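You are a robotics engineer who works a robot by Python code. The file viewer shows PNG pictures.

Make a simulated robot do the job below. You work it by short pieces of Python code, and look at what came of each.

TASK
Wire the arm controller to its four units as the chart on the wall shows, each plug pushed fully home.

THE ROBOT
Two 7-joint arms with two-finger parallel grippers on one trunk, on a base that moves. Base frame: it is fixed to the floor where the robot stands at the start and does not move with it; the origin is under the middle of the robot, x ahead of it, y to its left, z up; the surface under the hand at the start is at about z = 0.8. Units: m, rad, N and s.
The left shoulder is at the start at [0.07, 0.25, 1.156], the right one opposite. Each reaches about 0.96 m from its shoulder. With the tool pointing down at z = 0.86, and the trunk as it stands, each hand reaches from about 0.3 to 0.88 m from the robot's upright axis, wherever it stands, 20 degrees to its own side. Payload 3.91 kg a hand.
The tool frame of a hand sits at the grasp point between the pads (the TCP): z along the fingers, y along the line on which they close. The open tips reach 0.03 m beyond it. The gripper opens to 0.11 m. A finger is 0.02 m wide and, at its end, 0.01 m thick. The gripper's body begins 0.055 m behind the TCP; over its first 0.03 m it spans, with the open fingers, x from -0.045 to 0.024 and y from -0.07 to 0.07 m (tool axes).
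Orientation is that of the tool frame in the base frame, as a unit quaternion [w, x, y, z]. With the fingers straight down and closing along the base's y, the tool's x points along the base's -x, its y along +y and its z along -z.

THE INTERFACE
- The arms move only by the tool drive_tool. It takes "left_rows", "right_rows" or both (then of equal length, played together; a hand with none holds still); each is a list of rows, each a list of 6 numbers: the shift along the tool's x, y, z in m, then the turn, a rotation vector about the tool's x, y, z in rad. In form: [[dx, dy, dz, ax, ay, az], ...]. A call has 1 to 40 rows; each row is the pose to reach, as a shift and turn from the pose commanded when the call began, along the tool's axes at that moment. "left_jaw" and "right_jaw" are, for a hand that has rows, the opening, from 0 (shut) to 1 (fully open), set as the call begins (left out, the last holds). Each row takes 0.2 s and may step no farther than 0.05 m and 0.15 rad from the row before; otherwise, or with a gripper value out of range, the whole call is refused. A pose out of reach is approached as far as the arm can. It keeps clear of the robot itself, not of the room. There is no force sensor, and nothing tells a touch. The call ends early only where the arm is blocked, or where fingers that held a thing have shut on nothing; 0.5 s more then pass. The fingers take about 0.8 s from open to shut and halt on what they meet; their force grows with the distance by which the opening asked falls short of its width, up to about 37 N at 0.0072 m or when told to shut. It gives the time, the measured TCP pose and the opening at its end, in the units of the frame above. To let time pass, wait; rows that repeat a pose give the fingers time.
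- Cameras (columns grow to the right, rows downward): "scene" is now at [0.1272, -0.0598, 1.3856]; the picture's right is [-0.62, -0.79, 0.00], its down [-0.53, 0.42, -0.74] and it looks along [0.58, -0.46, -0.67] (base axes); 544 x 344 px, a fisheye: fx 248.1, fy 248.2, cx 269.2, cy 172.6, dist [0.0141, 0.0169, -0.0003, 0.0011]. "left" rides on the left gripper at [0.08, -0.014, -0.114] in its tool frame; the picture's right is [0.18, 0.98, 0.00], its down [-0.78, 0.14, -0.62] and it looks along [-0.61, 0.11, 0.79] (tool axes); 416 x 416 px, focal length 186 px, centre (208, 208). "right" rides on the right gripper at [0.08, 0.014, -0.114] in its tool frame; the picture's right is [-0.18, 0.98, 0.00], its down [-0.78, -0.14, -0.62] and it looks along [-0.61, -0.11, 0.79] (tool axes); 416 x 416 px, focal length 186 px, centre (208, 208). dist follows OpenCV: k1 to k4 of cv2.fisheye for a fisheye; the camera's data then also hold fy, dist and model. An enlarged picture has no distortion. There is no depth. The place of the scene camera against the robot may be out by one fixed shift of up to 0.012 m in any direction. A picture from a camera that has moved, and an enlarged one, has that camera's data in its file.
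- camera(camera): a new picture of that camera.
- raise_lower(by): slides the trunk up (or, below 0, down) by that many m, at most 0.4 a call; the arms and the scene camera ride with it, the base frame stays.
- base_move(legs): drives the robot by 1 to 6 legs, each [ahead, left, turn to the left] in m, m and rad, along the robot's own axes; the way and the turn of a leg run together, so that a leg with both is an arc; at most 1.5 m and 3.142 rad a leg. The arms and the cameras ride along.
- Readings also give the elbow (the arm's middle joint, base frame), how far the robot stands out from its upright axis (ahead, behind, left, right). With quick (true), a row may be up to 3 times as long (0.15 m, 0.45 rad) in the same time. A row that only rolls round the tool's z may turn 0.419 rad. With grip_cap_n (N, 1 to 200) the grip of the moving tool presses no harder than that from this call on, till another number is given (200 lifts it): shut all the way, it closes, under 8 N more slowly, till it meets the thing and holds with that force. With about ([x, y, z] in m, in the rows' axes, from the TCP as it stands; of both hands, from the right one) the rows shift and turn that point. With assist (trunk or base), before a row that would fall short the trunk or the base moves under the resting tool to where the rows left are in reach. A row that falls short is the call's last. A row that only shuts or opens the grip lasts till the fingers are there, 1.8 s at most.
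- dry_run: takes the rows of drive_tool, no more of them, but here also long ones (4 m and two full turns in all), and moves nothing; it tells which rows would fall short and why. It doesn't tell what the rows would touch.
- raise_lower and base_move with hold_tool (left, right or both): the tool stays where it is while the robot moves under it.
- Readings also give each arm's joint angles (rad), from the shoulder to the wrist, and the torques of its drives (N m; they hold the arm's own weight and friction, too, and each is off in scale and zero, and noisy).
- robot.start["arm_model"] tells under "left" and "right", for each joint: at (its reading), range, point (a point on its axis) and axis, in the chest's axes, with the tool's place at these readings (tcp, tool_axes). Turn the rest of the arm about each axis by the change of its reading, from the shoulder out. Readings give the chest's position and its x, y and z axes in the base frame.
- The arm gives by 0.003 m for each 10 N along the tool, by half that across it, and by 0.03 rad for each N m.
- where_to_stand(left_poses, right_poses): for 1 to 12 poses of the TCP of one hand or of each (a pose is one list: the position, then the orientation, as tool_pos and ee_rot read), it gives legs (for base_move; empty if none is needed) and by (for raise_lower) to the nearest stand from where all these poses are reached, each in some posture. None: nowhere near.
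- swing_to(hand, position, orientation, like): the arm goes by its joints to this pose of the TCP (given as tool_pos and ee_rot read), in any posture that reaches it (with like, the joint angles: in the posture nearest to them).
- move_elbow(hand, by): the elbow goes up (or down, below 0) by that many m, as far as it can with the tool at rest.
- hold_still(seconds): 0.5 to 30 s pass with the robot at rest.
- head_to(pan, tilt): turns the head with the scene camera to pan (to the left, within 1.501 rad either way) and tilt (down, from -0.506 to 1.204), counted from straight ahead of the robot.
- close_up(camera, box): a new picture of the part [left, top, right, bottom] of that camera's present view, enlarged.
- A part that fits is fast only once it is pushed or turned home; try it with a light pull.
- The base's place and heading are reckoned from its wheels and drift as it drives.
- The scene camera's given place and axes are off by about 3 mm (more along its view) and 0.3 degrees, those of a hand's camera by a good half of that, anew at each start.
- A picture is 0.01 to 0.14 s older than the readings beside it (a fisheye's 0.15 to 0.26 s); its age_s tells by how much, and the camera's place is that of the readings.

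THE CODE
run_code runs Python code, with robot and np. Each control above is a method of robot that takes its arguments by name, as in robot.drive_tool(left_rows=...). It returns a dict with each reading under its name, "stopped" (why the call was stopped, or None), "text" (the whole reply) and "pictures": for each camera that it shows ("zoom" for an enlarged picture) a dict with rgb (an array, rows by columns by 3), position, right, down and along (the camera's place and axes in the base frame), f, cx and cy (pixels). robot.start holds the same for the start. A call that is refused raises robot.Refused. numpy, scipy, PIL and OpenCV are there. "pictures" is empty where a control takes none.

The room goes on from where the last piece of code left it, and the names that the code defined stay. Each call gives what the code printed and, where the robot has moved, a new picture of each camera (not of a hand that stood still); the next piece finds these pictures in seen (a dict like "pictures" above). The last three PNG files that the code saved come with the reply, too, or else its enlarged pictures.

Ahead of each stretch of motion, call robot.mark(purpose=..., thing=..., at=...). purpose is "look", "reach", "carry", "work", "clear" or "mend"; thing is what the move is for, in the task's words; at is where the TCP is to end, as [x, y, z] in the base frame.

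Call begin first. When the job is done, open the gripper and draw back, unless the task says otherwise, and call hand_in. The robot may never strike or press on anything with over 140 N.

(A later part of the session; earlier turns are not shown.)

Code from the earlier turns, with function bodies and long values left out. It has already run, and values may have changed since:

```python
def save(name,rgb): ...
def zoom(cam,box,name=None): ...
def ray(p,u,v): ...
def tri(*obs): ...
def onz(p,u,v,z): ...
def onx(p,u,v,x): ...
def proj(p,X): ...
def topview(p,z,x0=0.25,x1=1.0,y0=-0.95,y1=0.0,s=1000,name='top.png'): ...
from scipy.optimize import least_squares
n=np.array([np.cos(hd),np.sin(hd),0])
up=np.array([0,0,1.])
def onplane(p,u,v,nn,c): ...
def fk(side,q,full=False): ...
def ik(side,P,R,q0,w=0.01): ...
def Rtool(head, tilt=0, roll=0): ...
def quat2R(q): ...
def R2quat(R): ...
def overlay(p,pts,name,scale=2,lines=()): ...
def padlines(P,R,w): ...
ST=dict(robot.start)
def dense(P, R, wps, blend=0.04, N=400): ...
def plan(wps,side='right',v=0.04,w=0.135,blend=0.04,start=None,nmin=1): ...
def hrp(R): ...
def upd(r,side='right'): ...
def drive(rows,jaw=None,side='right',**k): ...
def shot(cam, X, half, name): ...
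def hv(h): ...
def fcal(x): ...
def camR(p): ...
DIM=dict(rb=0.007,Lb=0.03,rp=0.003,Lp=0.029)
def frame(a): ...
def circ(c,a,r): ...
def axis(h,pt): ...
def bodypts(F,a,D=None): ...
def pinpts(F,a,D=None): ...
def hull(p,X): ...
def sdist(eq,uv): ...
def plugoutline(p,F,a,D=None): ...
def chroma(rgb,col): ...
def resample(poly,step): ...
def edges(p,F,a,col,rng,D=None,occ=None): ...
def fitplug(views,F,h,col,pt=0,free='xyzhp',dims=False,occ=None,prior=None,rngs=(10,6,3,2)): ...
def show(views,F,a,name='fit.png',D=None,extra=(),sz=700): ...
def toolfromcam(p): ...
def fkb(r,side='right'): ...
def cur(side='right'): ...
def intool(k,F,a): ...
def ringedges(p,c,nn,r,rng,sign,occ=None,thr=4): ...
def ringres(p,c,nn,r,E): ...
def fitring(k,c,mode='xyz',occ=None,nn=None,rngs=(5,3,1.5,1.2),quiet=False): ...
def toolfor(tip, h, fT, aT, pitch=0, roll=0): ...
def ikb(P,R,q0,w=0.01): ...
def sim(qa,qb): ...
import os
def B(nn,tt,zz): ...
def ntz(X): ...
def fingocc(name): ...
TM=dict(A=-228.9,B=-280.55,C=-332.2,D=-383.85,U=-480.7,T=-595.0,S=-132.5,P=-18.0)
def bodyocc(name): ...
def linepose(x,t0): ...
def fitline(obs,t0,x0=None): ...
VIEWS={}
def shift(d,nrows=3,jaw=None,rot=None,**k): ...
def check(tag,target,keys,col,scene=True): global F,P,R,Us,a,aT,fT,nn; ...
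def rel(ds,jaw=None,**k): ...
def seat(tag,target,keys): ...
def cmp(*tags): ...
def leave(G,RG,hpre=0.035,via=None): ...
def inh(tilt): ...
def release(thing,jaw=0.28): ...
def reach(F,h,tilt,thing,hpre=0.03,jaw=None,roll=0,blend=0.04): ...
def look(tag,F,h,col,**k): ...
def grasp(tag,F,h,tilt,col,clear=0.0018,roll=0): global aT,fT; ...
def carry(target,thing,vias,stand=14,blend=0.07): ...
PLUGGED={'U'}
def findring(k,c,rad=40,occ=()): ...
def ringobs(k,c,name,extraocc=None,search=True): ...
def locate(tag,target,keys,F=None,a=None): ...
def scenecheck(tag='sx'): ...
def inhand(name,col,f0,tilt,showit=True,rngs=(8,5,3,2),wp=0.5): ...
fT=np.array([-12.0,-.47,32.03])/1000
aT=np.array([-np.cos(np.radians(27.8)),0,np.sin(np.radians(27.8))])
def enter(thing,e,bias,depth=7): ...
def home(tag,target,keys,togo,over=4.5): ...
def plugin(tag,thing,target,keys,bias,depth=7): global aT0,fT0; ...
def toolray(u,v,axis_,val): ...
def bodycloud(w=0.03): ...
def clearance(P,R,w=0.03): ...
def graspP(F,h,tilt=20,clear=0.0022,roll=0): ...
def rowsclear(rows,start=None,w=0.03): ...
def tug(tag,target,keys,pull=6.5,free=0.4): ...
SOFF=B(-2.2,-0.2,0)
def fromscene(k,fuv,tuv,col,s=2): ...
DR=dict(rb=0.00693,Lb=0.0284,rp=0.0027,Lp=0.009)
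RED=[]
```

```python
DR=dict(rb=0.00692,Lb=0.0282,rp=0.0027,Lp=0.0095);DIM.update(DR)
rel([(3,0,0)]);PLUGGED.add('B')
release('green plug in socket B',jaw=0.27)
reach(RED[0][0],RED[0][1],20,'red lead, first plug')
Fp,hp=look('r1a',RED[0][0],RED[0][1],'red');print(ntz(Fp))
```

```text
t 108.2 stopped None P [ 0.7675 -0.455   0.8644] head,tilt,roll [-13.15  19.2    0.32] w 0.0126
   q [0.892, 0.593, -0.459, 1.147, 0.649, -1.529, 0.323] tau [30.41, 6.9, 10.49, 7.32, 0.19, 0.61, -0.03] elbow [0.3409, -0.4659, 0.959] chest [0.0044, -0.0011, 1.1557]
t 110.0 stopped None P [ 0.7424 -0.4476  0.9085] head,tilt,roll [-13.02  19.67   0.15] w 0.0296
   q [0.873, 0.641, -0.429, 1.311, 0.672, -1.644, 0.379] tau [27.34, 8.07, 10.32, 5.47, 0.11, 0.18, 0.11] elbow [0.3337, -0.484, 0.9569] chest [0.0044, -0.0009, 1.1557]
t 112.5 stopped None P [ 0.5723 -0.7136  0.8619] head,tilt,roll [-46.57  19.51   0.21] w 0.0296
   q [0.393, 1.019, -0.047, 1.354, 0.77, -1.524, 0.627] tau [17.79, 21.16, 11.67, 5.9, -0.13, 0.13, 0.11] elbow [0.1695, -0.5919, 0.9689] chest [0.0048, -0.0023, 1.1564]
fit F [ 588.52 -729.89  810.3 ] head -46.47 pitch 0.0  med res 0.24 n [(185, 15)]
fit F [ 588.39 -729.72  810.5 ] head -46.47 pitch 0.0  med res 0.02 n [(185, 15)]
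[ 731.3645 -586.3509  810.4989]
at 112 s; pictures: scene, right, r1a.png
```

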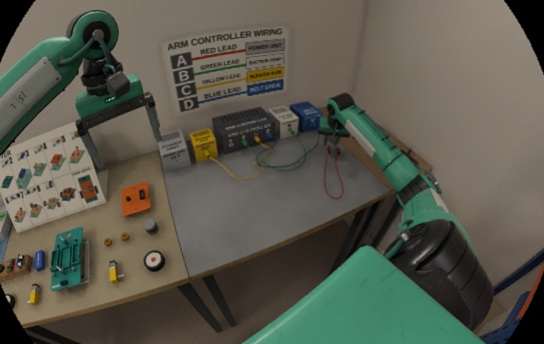

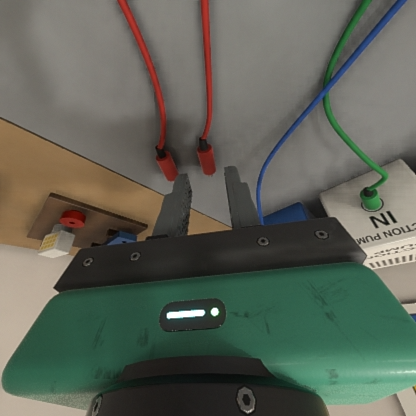

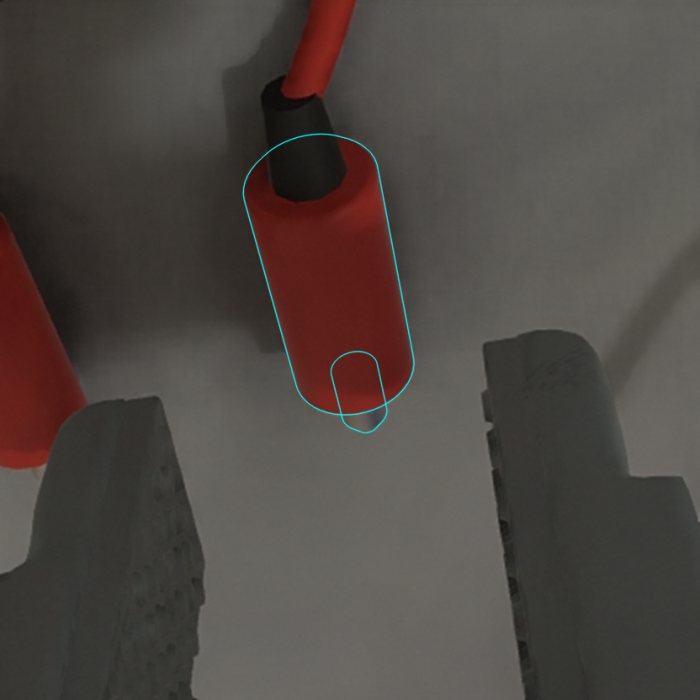

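```python
grasp('r1c',Fp,hp,20,'red')
shot('scene',B(800,-330,825),70,'sB');overlay('sB',[],'sB.png')
```

```text
t 113.5 stopped None P [ 0.5742 -0.7142  0.8335] head,tilt,roll [-46.56  20.04   0.2 ] w 0.0296
   q [0.368, 0.993, -0.054, 1.326, 0.747, -1.466, 0.625] tau [17.37, 20.06, 11.24, 5.01, -0.07, 0.27, 0.01] elbow [0.1649, -0.587, 0.9587] chest [0.0047, -0.0023, 1.1564]
t 114.0 stopped None P [ 0.5743 -0.7124  0.8327] head,tilt,roll [-46.47  20.2    0.07] w 0.0123
   q [0.368, 0.993, -0.056, 1.328, 0.742, -1.464, 0.627] tau [17.19, 19.8, 10.75, 4.96, 0.12, 0.16, -0.02] elbow [0.1649, -0.587, 0.9587] chest [0.0045, -0.0021, 1.1564]
fit F [ 589.09 -728.45  809.34] head -46.5 pitch -0.53  med res 0.18 n [(52, 6)]
in tool F [-12.45  -0.4   29.43] tip [-40.5   -0.42  40.05] tilt 20.73 yaw -0.03
at 114 s; pictures: scene, right, r1c.png, sB.png
```

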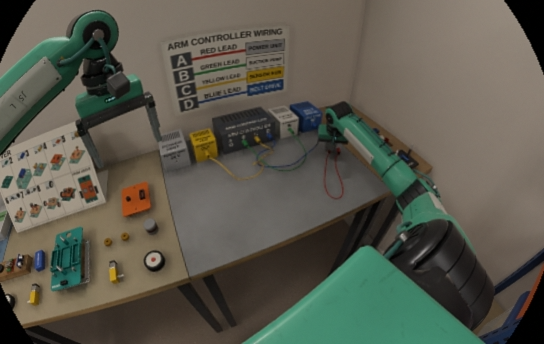

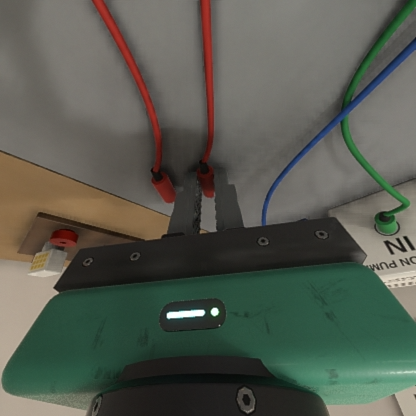

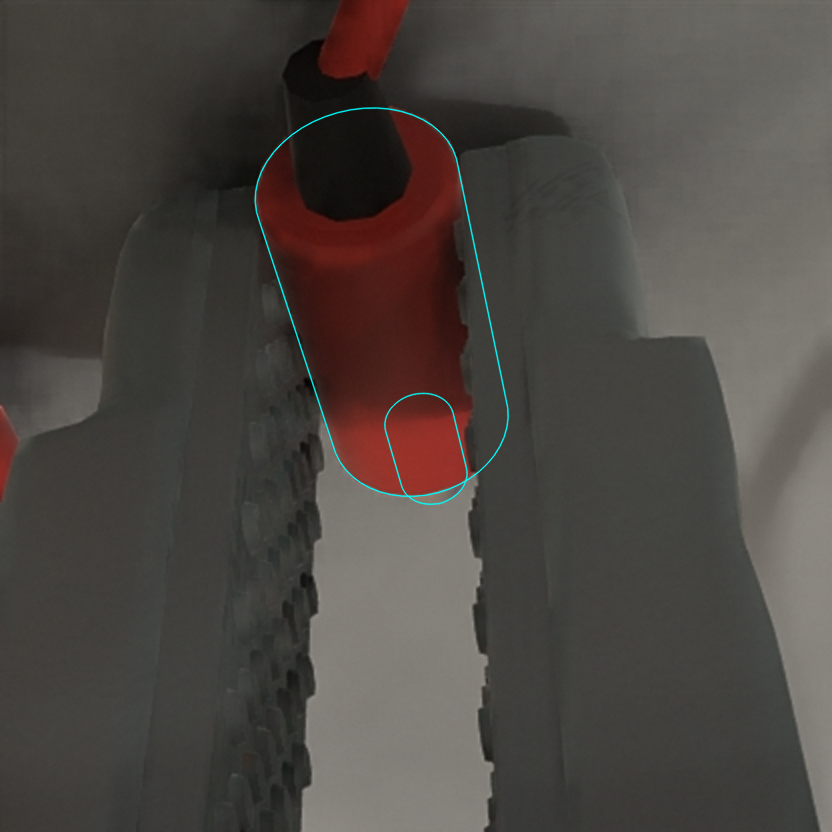

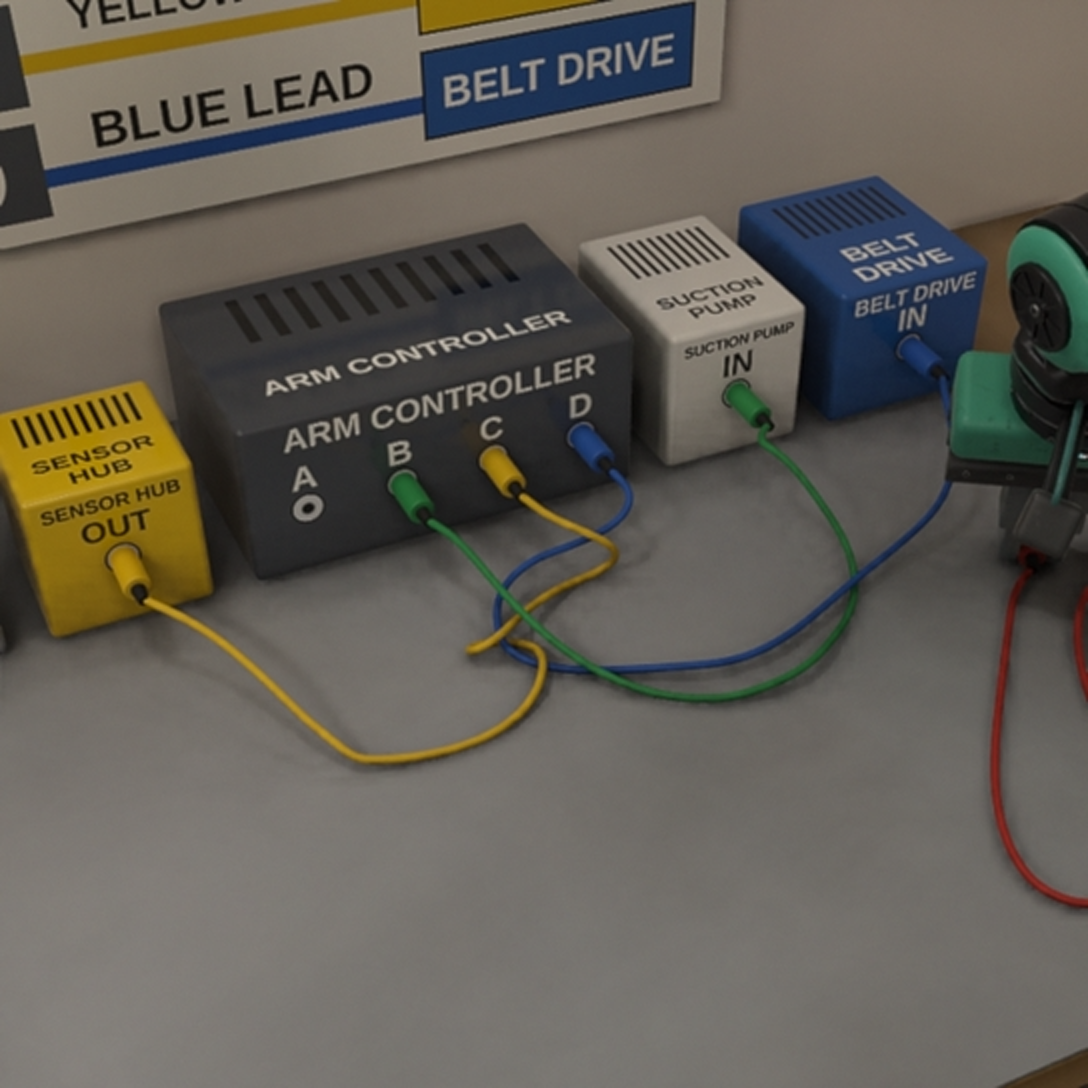

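```python
aT=np.array([-np.cos(np.radians(20.2)),0.001,np.sin(np.radians(20.2))])
carry('A','red lead, first plug, to socket A',lambda P,Pe:[(P+B(-8,15,68),-43),(B(690,-300,905),-17),(Pe-n*0.045+up*0.022,-12.5)],stand=17,blend=0.06)
e=check('u','A','SBCDP','red')
```

```text
t 117.3 stopped None P [ 0.7541 -0.4022  0.8651] head,tilt,roll [-12.52  20.11  -0.32] w 0.0122
   q [0.843, 0.571, -0.487, 1.295, 0.62, -1.578, 0.436] tau [27.7, 6.9, 10.14, 6.05, -0.01, 0.25, 0.06] elbow [0.3362, -0.4561, 0.9447] chest [0.0061, -0.0008, 1.1558]
fit F [ 775.52 -407.56  841.62] head -12.78 pitch -0.41  med res 0.14 n [(51, 9)]
in tool F [-12.69  -0.49  29.64] tip [-40.79  -0.62  40.16] tilt 20.52 yaw -0.26
  line [ 1.54 -1.33  1.21 -0.19 -0.14] {'S': ([0.0, -0.3], 112), 'A': ([0.8, -0.0], 71), 'C': ([-0.4, -0.0], 106), 'B': ([-0.3, -0.0], 52), 'D': ([0.2, 0.0], 103)}
tip - socket [-16.6   -1.35  -2.66] body front - socket [-26.1   -1.29  -2.59] yaw -0.19 pitch -0.41
at 117 s; pictures: scene, right, check.png
```

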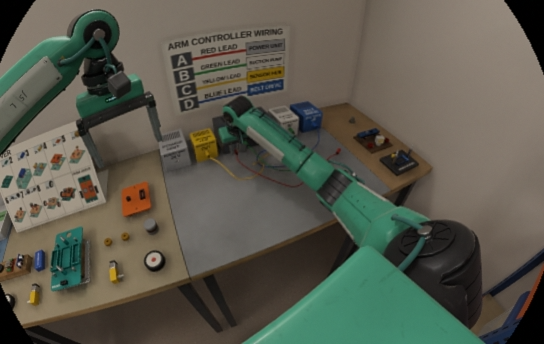

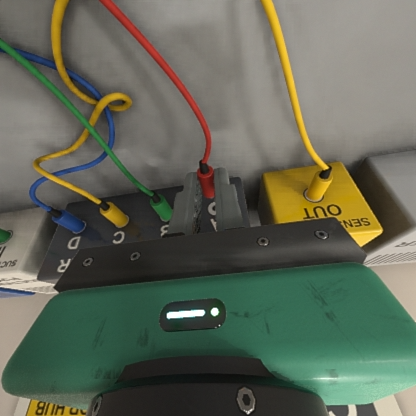

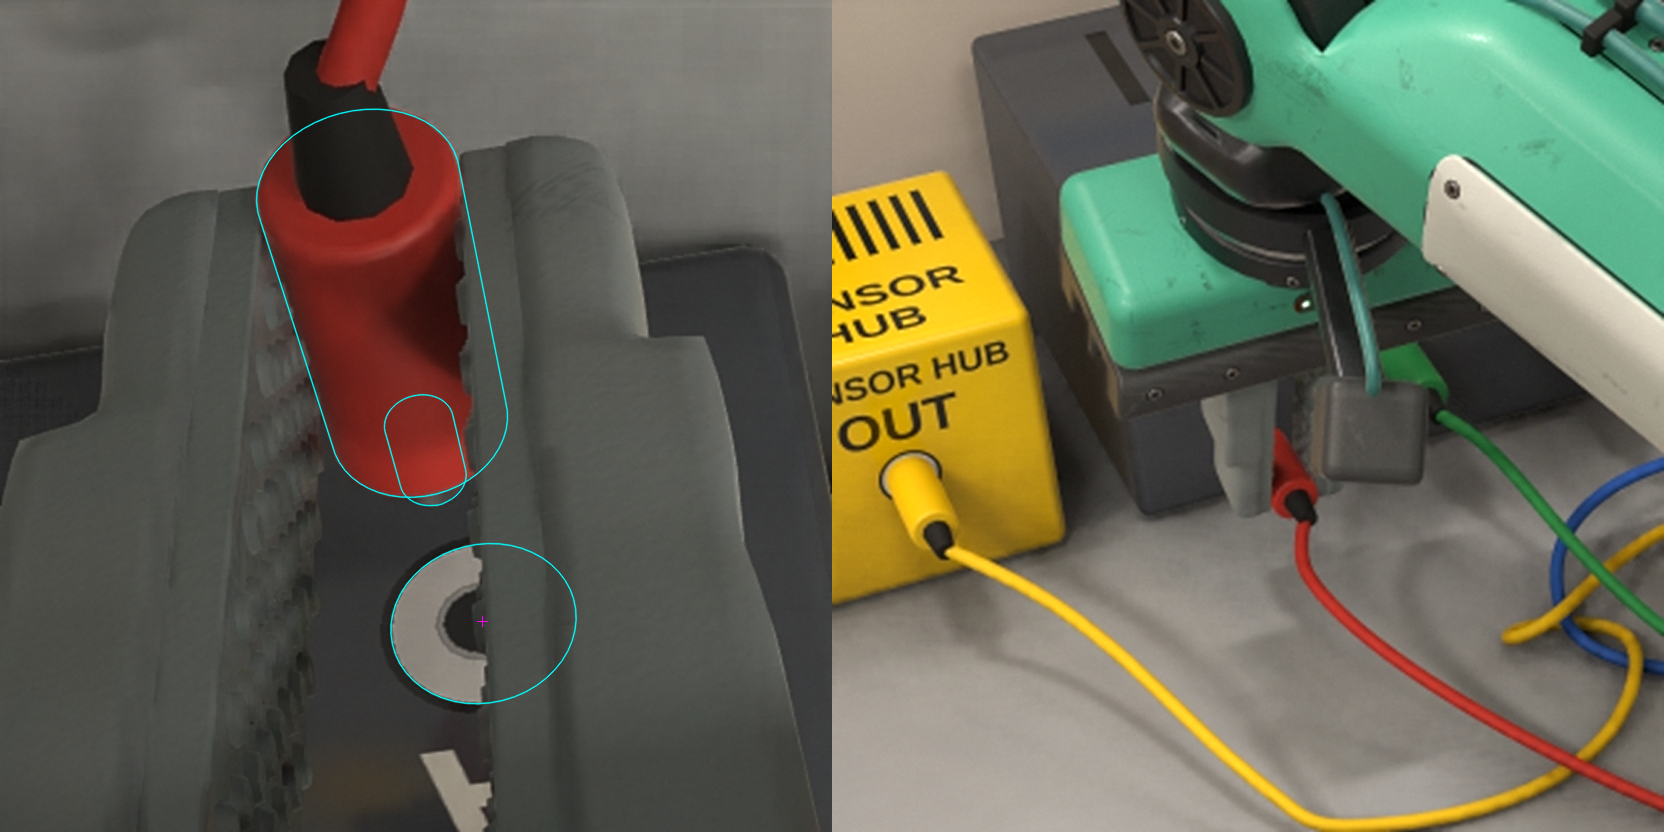

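```python
nn=hv(-12.6);aT=np.array([-np.cos(np.radians(20.2)),-0.002,np.sin(np.radians(20.2))])
plugin('v','red plug into socket A','A','SBCD',np.array([1.3,0.05,-0.95]),depth=4.5)
shot('scene',[0.55,-0.70,0.812],45,'sR');overlay('sR',[],'sR.png')
```

```text
t 118.5 stopped None P [ 0.7735 -0.4043  0.8666] head,tilt,roll [-12.25  19.84  -0.34] w 0.0123
   q [0.897, 0.539, -0.499, 1.19, 0.613, -1.55, 0.393] tau [30.8, 8.58, 10.69, 5.53, -0.85, 1.36, 0.13] elbow [0.3556, -0.4496, 0.9551] chest [0.0043, -0.0009, 1.1565]
  line [ 0.63 -0.42 -0.1  -0.09 -0.14] {'S': ([-0.0, 0.1], 135), 'A': ([1.2, 0.0], 47), 'C': ([-0.0, 0.2], 112), 'B': ([-0.1, 0.2], 117), 'D': ([0.2, 0.1], 109)}
grip point - socket [-5.89 -0.03  0.18]
t 119.4 stopped None P [ 0.7796 -0.4041  0.8665] head,tilt,roll [-12.2   18.92  -0.17] w 0.0123
   q [0.925, 0.522, -0.504, 1.134, 0.613, -1.545, 0.372] tau [36.27, 8.84, 12.63, 5.93, -2.1, 4.3, 0.05] elbow [0.3621, -0.4392, 0.957] chest [0.0017, -0.0001, 1.1567]
  line [-0.05  1.15 -0.42 -0.02  0.02] {'S': ([-0.1, 0.4], 135), 'A': ([1.4, 0.3], 25), 'C': ([0.1, 0.2], 112), 'B': ([0.1, 0.3], 117), 'D': ([0.3, 0.2], 111)}
grip point - socket [ 0.35  0.   -0.01]
push about 19.3 N; back 9.2
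t 120.0 stopped None P [ 0.7799 -0.405   0.8664] head,tilt,roll [-12.26  20.25  -0.19] w 0.0123
   q [0.904, 0.534, -0.497, 1.178, 0.607, -1.539, 0.387] tau [28.49, 8.75, 10.56, 5.63, -0.43, 0.08, 0.17] elbow [0.3575, -0.446, 0.9543] chest [0.0064, -0.0033, 1.1552]
  line [ 0.88  0.27  0.17 -0.04  0.02] {'S': ([0.0, 0.0], 132), 'C': ([-0.0, 0.0], 115), 'B': ([0.1, -0.0], 120), 'D': ([0.1, 0.1], 111)}
grip point - socket [ 0.45  0.01 -0.15]
at 120 s; pictures: scene, right, cmp.png, sR.png
```

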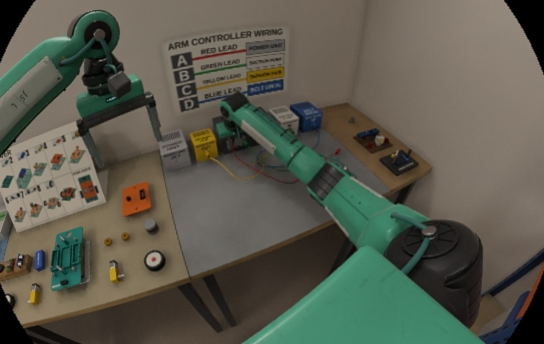

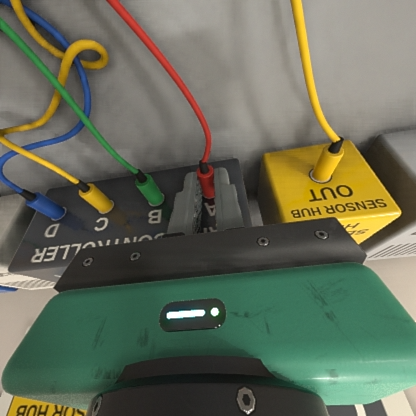

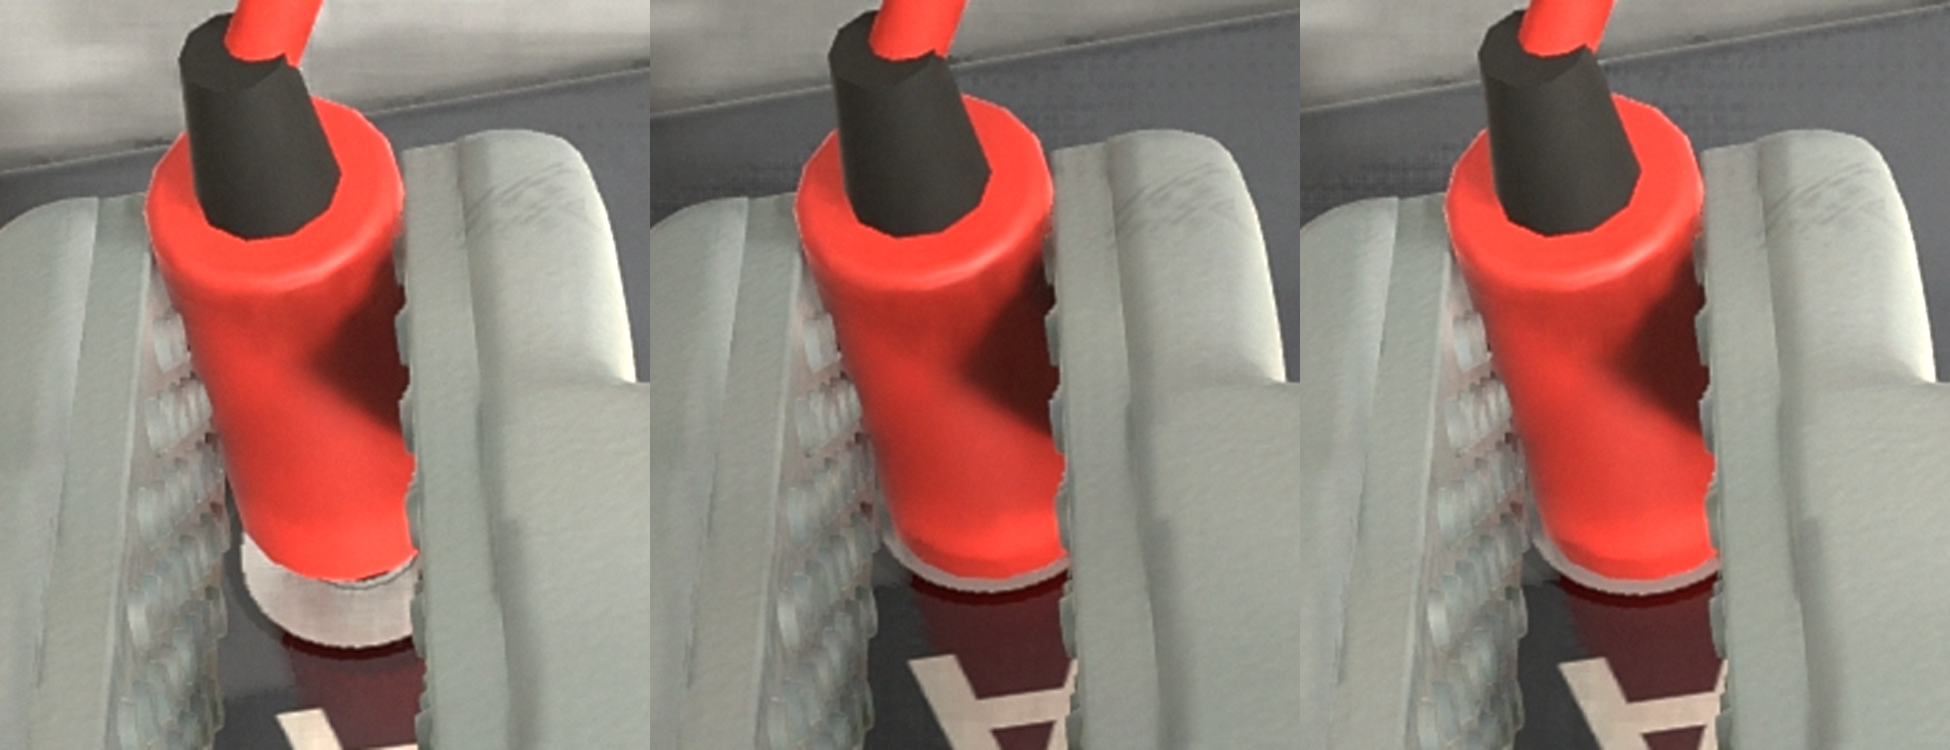

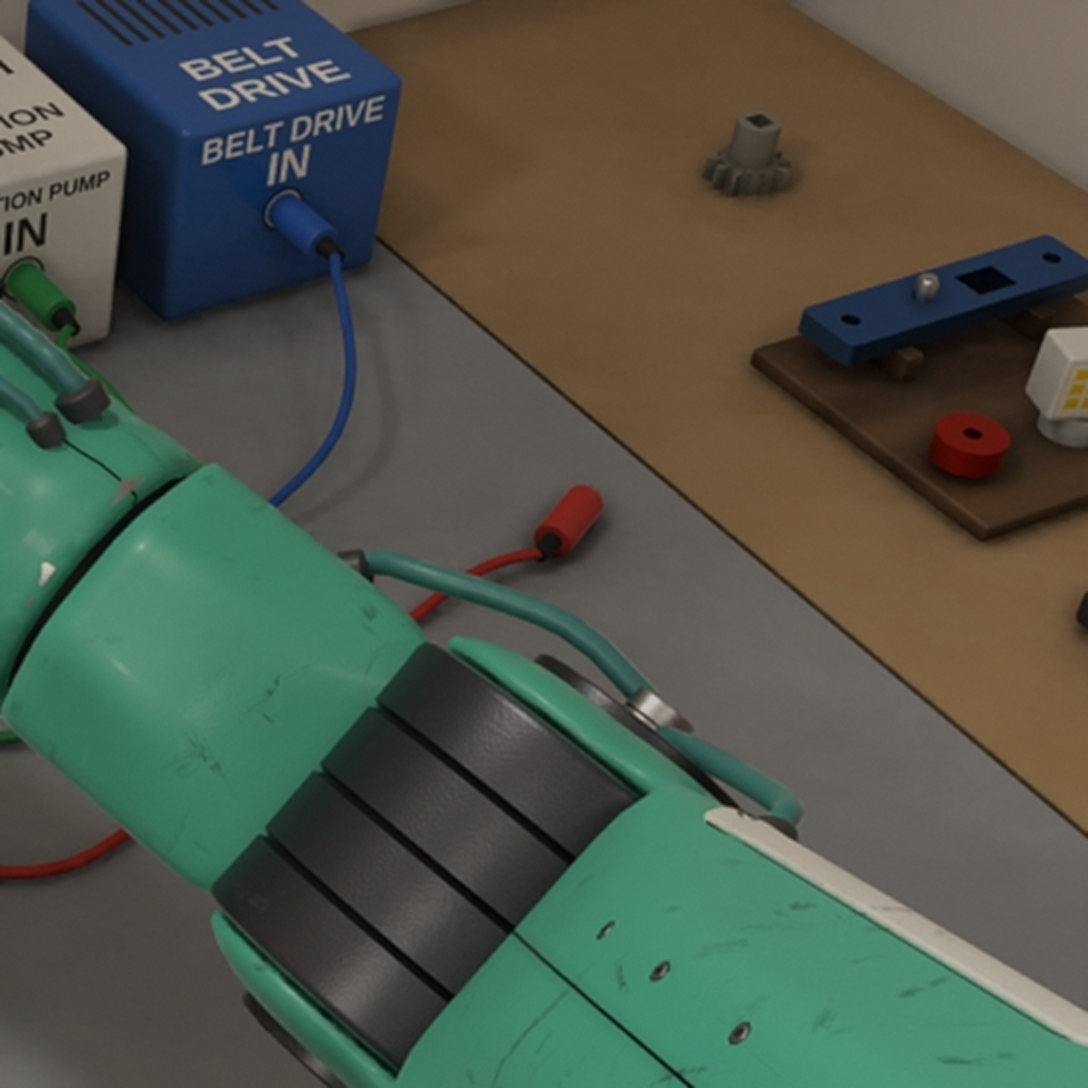

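```python
rel([(-1.6,0,0)]);seat('v4','A','SBCD');cmp('v2','v4')
Fr,hr=fromscene('sR',(585,500),(594,490),'red')
show(['sR'],Fr-SOFF+up*.001,hv(hr),sz=1088)
```

```text
t 120.3 stopped None P [ 0.7797 -0.4049  0.867 ] head,tilt,roll [-12.28  20.69  -0.15] w 0.0123
   q [0.899, 0.538, -0.496, 1.187, 0.606, -1.534, 0.391] tau [26.43, 9.1, 9.88, 6.44, 0.04, -1.22, 0.15] elbow [0.3568, -0.4468, 0.9523] chest [0.0069, -0.0033, 1.1552]
  line [ 0.87  0.32  0.96 -0.14 -0.  ] {'S': ([0.1, -0.0], 134), 'C': ([0.0, 0.1], 116), 'B': ([0.2, 0.0], 120), 'D': ([0.2, 0.1], 112)}
grip point - socket [ 0.42  0.   -0.18]
fit F [ 558.13 -748.42  811.3 ] head -73.61 pitch 0.0  med res 0.24 n [(44, 0)]
[ 703.6249 -611.3139  810.3   ] -73.6078759668972
at 120 s; pictures: scene, cmp.png, fit.png
```

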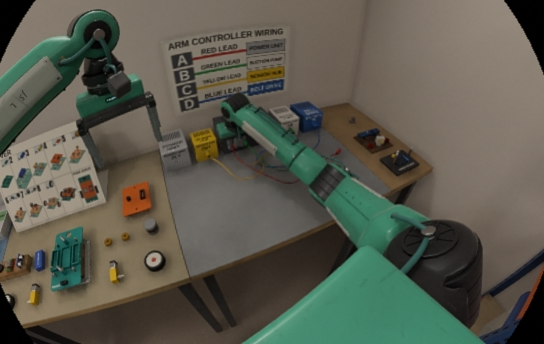

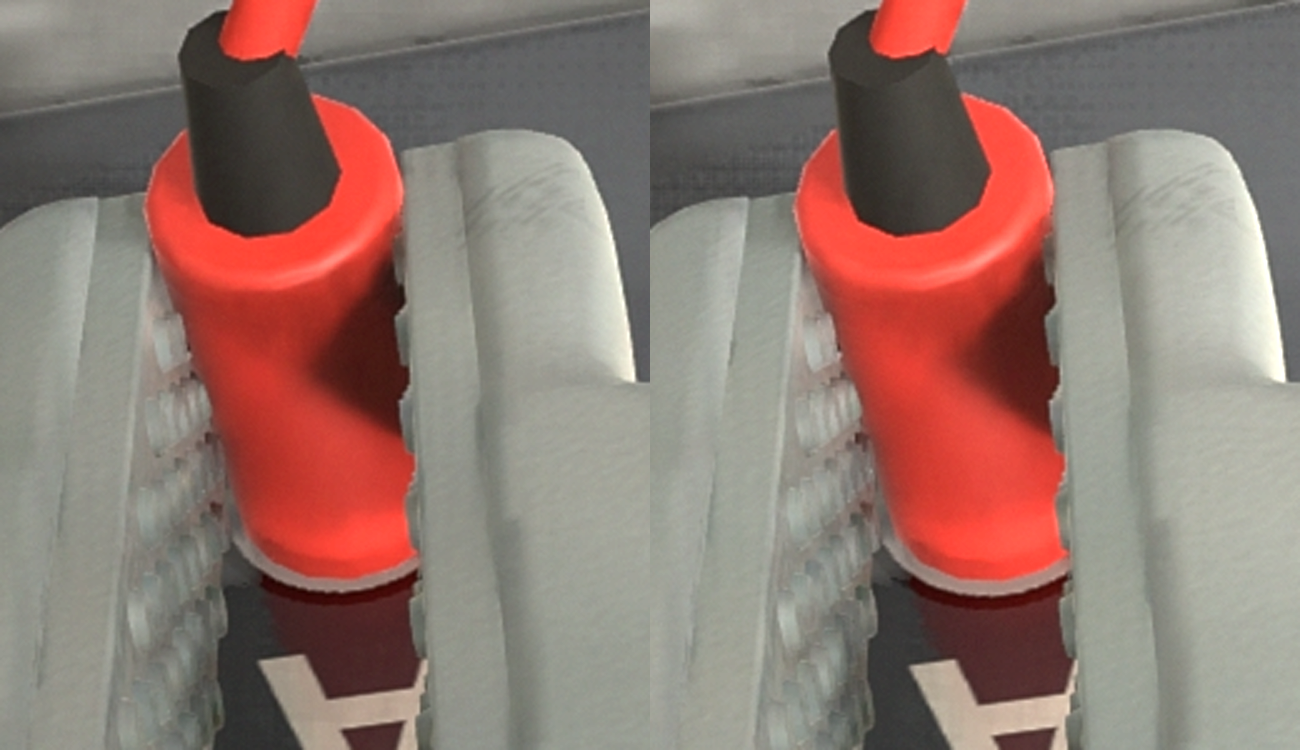

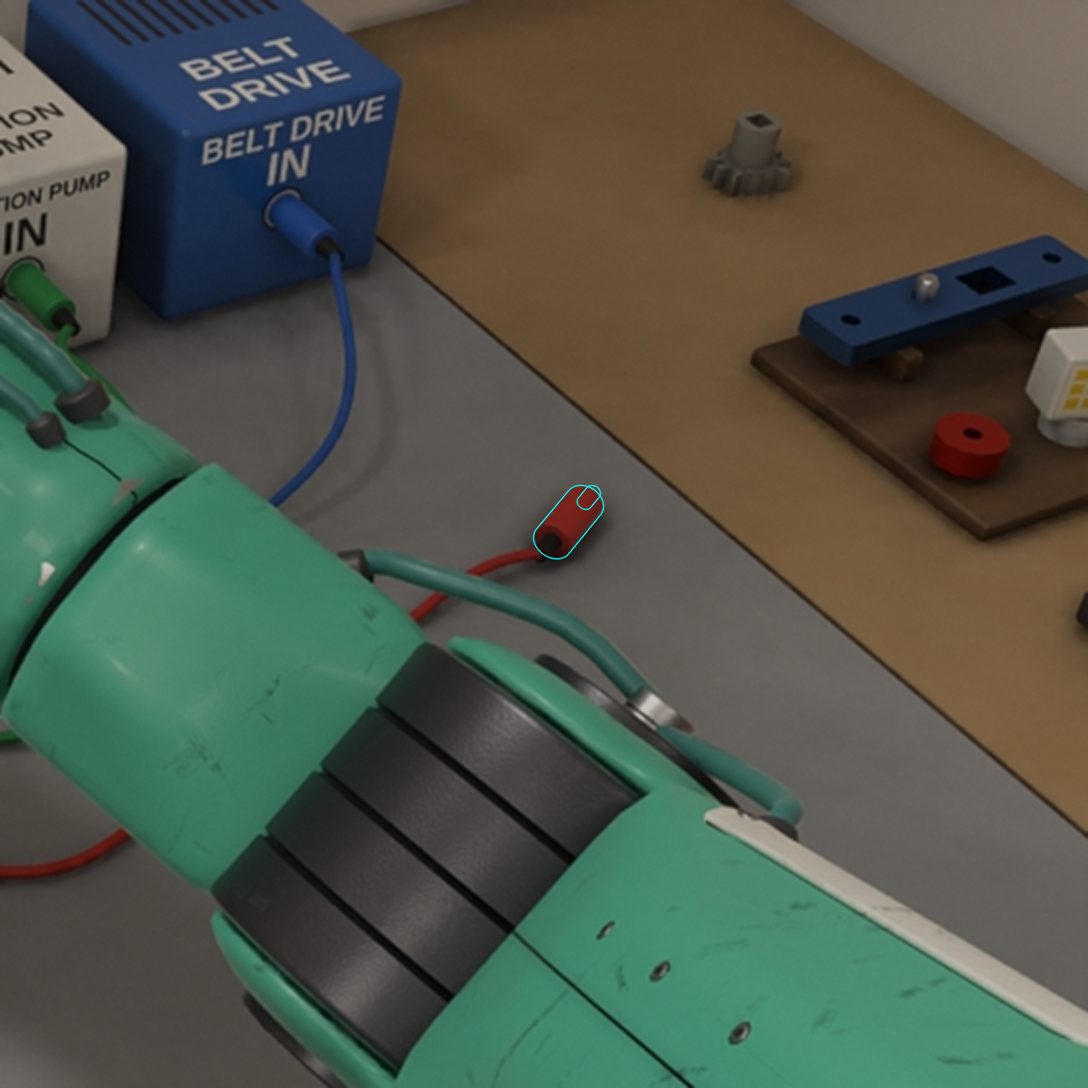

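```python
rel([(2.5,0,0)]);PLUGGED.add('A')
release('red plug in socket A',jaw=0.27)
Fr=Fr+B(-1,-2,0)
reach(Fr,hr,20,'red lead, second plug',jaw=0.3)
Fp,hp=look('r2a',Fr,hr,'red');print(ntz(Fp))
shot('scene',[0.62,-0.45,0.812],110,'wide');os.remove('wide.png');topview('wide',0.808)
```

```text
t 121.0 stopped None P [ 0.7797 -0.405   0.867 ] head,tilt,roll [-12.22  20.65  -0.08] w 0.0123
   q [0.901, 0.536, -0.496, 1.183, 0.607, -1.532, 0.387] tau [27.47, 8.94, 9.76, 5.06, -0.45, -1.09, 0.15] elbow [0.3524, -0.4471, 0.9527] chest [0.0062, -0.0029, 1.1552]
t 122.9 stopped None P [ 0.7502 -0.401   0.9099] head,tilt,roll [-12.25  20.34  -0.51] w 0.0304
   q [0.895, 0.59, -0.49, 1.34, 0.646, -1.655, 0.447] tau [28.03, 6.32, 10.67, 5.67, 0.15, 0.3, 0.06] elbow [0.343, -0.4661, 0.9585] chest [0.0041, -0.0017, 1.1548]
t 125.6 stopped None P [ 0.5515 -0.7279  0.8612] head,tilt,roll [-73.41  19.48  -0.02] w 0.0329
   q [0.412, 0.979, -0.017, 1.34, 0.613, -1.663, 1.04] tau [17.38, 20.2, 11.25, 5.68, -0.18, 0.1, 0.07] elbow [0.1738, -0.5821, 0.9618] chest [0.0045, -0.0028, 1.157]
fit F [ 555.53 -753.29  810.3 ] head -73.84 pitch 0.0  med res 0.02 n [(181, 11)]
fit F [ 555.59 -753.69  809.93] head -73.85 pitch 0.0  med res 0.24 n [(181, 11)]
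[ 704.4748 -616.8002  809.9251]
at 126 s; pictures: scene, right, r2a.png, top.png
```

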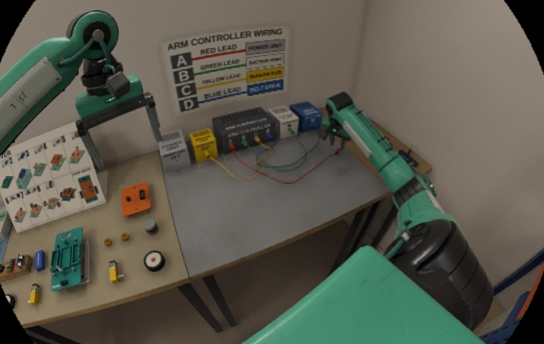

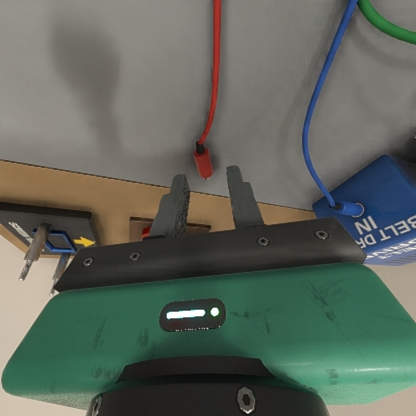

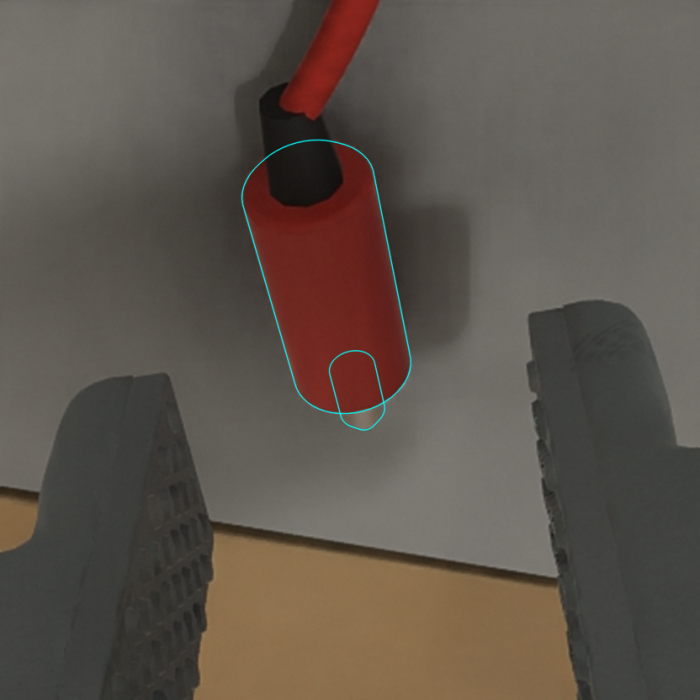

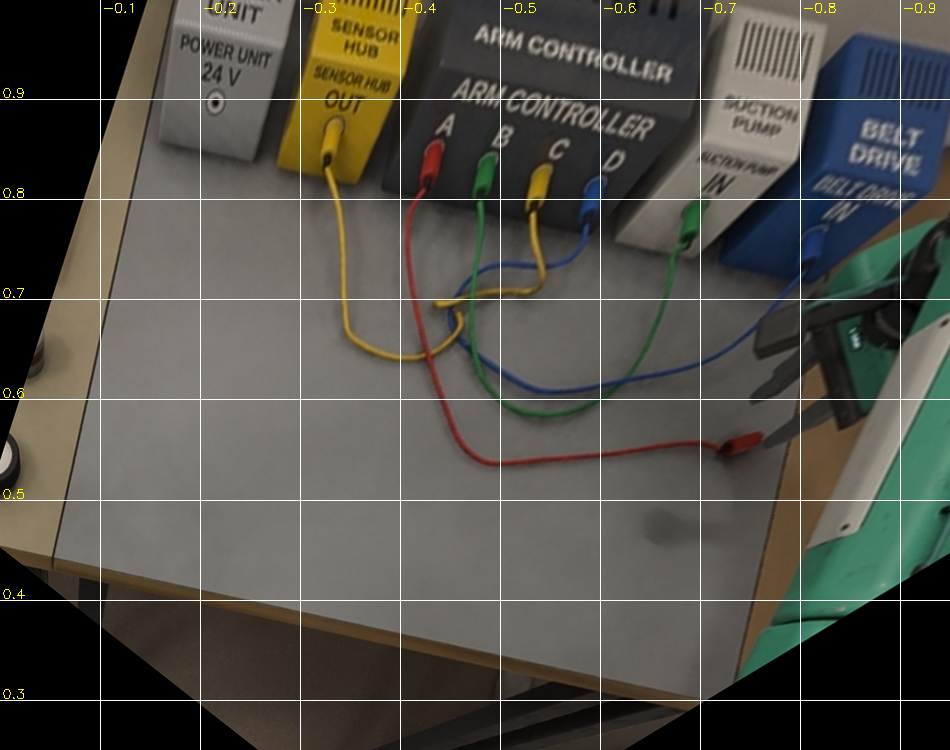

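```python
grasp('r2c',Fp,hp,20,'red')
assert 0.011<ST['right_gripper_width']<0.0145 and abs(fT[0]+.012)<.003 and abs(fT[2]-.029)<.003
tg=hrp(cur()[1])[1];aT=np.array([-np.cos(np.radians(tg)),0.0,np.sin(np.radians(tg))]);aG=aT.copy();fG=fT.copy()
TM['P']=-18.2
carry('P','red lead, second plug, to the power unit',lambda P,Pe:[(P+B(-8,25,85),-68),(B(650,-300,945),-30),(Pe+B(-70,-25,35),-13)],stand=17,blend=0.08)
e=check('w','P','SA','red')
```

```text
t 126.7 stopped None P [ 0.5494 -0.7326  0.8338] head,tilt,roll [-73.95  19.82   0.13] w 0.0329
   q [0.377, 0.96, -0.012, 1.311, 0.595, -1.604, 1.044] tau [17.52, 20.96, 10.83, 5.0, -0.19, 0.25, 0.04] elbow [0.1731, -0.5811, 0.9489] chest [0.0045, -0.0028, 1.157]
t 127.2 stopped None P [ 0.5479 -0.7323  0.8346] head,tilt,roll [-73.97  20.12   0.01] w 0.0123
   q [0.375, 0.962, -0.014, 1.316, 0.592, -1.604, 1.047] tau [16.96, 20.67, 11.39, 4.85, -0.09, 0.07, -0.01] elbow [0.1731, -0.5811, 0.9489] chest [0.0045, -0.0028, 1.1569]
fit F [ 553.34 -753.02  810.74] head -74.12 pitch -0.22  med res 0.24 n [(58, 7)]
in tool F [-11.9   -0.5   29.79] tip [-40.03  -0.57  40.22] tilt 20.34 yaw -0.14
t 131.8 stopped None P [ 0.8026 -0.1967  0.8655] head,tilt,roll [-12.88  20.27  -0.09] w 0.0123
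   q [1.038, 0.284, -0.784, 1.108, 0.576, -1.543, 0.716] tau [30.44, 0.89, 10.34, 6.33, -0.07, 0.26, 0.1] elbow [0.411, -0.3461, 0.973] chest [0.0057, -0.0009, 1.1558]
fit F [ 823.79 -202.07  841.5 ] head -13.06 pitch 0.1  med res 0.2 n [(56, 4)]
in tool F [-12.19  -0.49  30.04] tip [-40.35  -0.59  40.39] tilt 20.18 yaw -0.18
  line [-1.01  0.8   0.79 -0.14 -0.04] {'S': ([0.6, 0.3], 102), 'A': ([0.4, 0.3], 97), 'P': ([-0.7, 0.1], 65)}
tip - socket [-11.03  -3.17  -2.28] body front - socket [-20.52  -3.06  -2.29] yaw -0.52 pitch 0.1
at 132 s; pictures: scene, right, r2c.png, check.png
```

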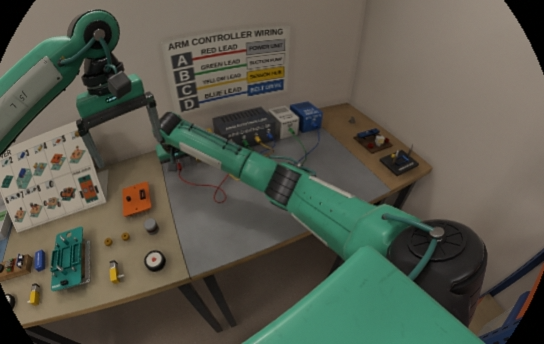

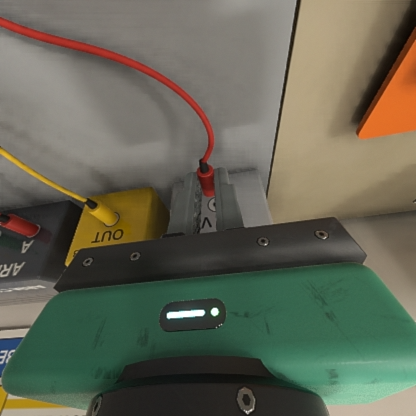

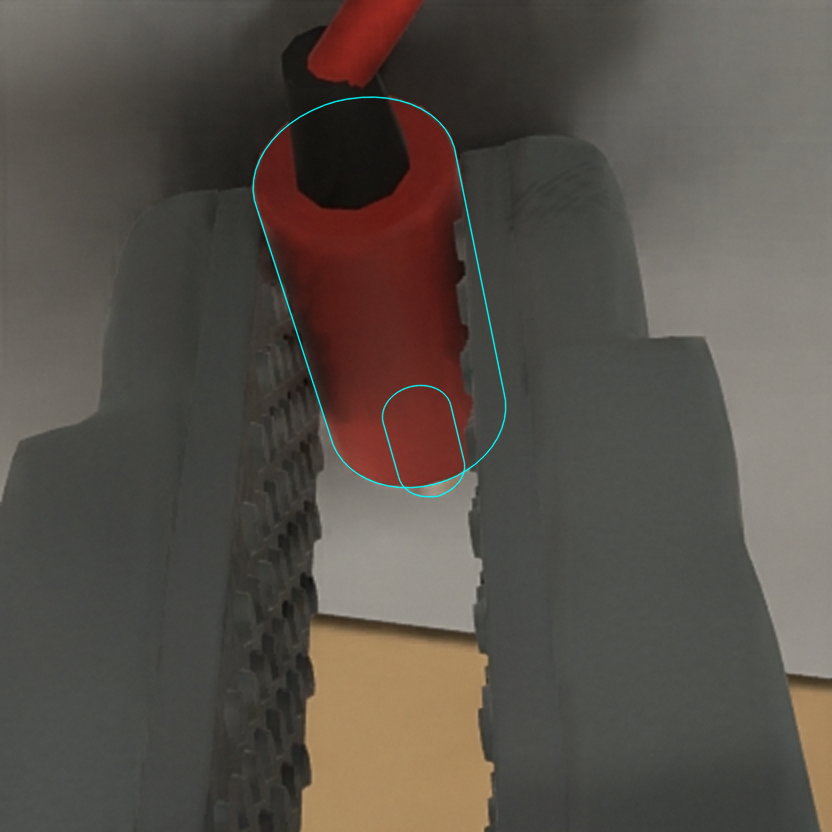

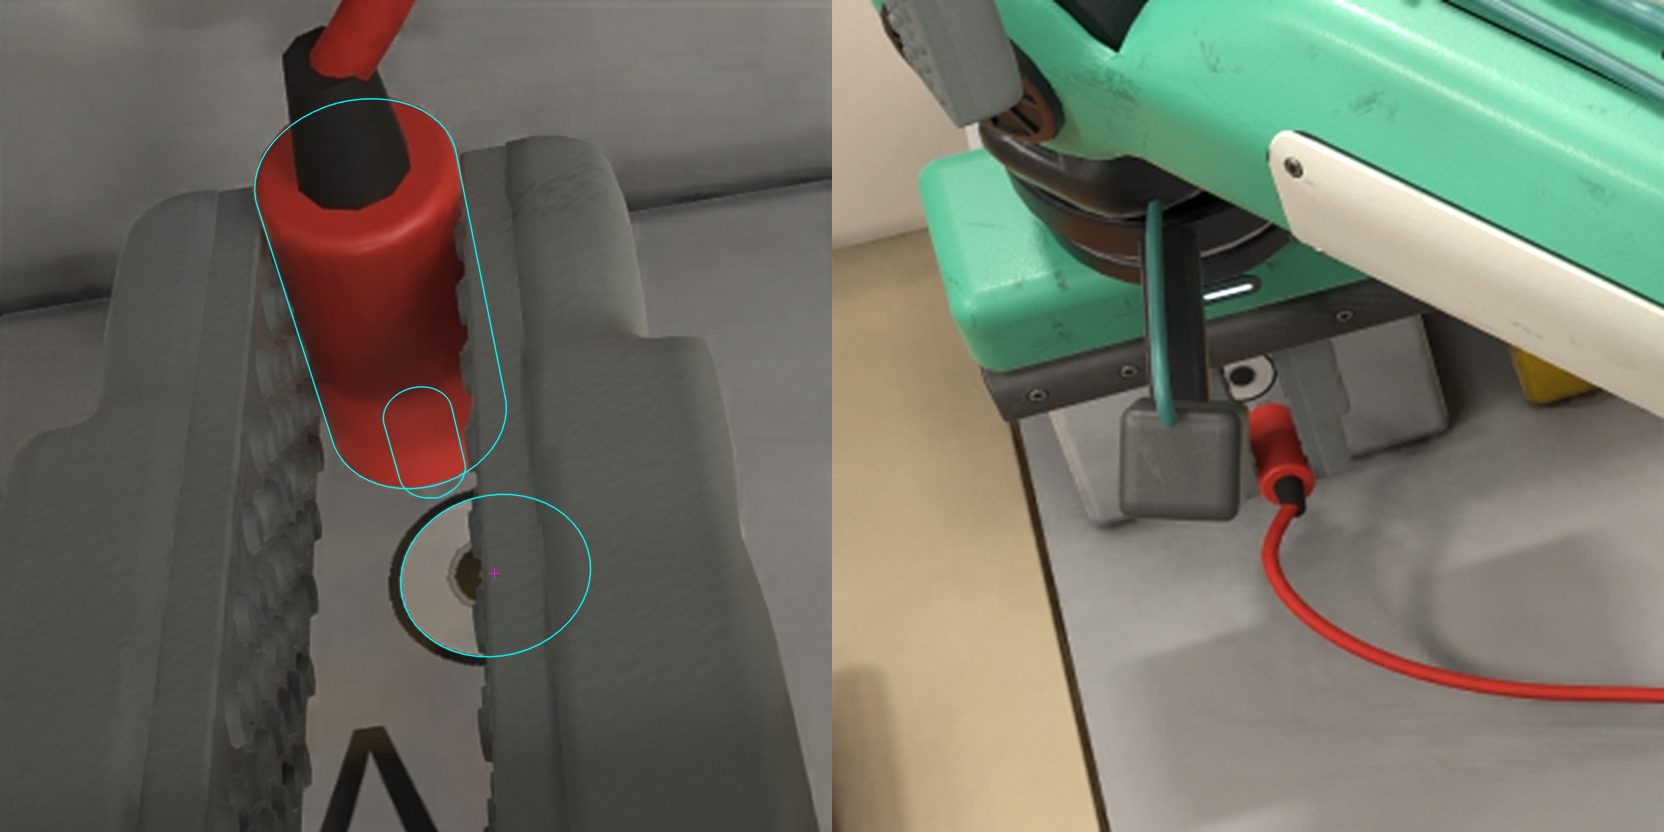

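```python
tags=[t for t in VIEWS if len(VIEWS[t])>=3];ks=['P','S','U','T']
x0={t:fitline(VIEWS[t],TM[VIEWS[t][0]['k']]) for t in tags};t0={t:TM[VIEWS[t][0]['k']] for t in tags}
def fb(y):
    T=dict(TM);T.update(zip(ks,y[:4]));res=[]
    for i,t in enumerate(tags):
        x=y[4+5*i:9+5*i];L,_=linepose(x,t0[t])
        for o in VIEWS[t]: res+=list((proj(o['name'],o['c'])-proj(o['name'],L(T[o['k']])))*np.sqrt(len(o['E']))/2.5)
        res+=list((x[:3]-[.8,-.3,.2])/1.0)+list((x[3:]-[-.1,0])/.15)
    return res
s=least_squares(fb,np.r_[[TM[k] for k in ks],np.concatenate([x0[t] for t in tags])]);print(dict(zip(ks,s.x[:4].round(2))))
TM.update(zip(ks,s.x[:4]));YAW0=-0.1
e=check('w','P','SA','red',scene=False)
```

```text
{'P': np.float64(-18.67), 'S': np.float64(-132.74), 'U': np.float64(-480.33), 'T': np.float64(-595.03)}
fit F [ 824.5  -202.27  841.07] head -12.9 pitch 1.05  med res 0.21 n [(59, 8)]
in tool F [-12.73  -0.53  30.7 ] tip [-41.06  -0.54  40.58] tilt 19.23 yaw -0.02
  line [-1.31  1.31  0.98 -0.16 -0.05] {'S': ([0.6, 0.3], 104), 'A': ([0.5, 0.4], 96), 'P': ([-0.8, 0.1], 65)}
tip - socket [-9.99 -3.22 -2.74] body front - socket [-19.49  -3.14  -2.91] yaw -0.34 pitch 1.05
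at 132 s; pictures: check.png
```

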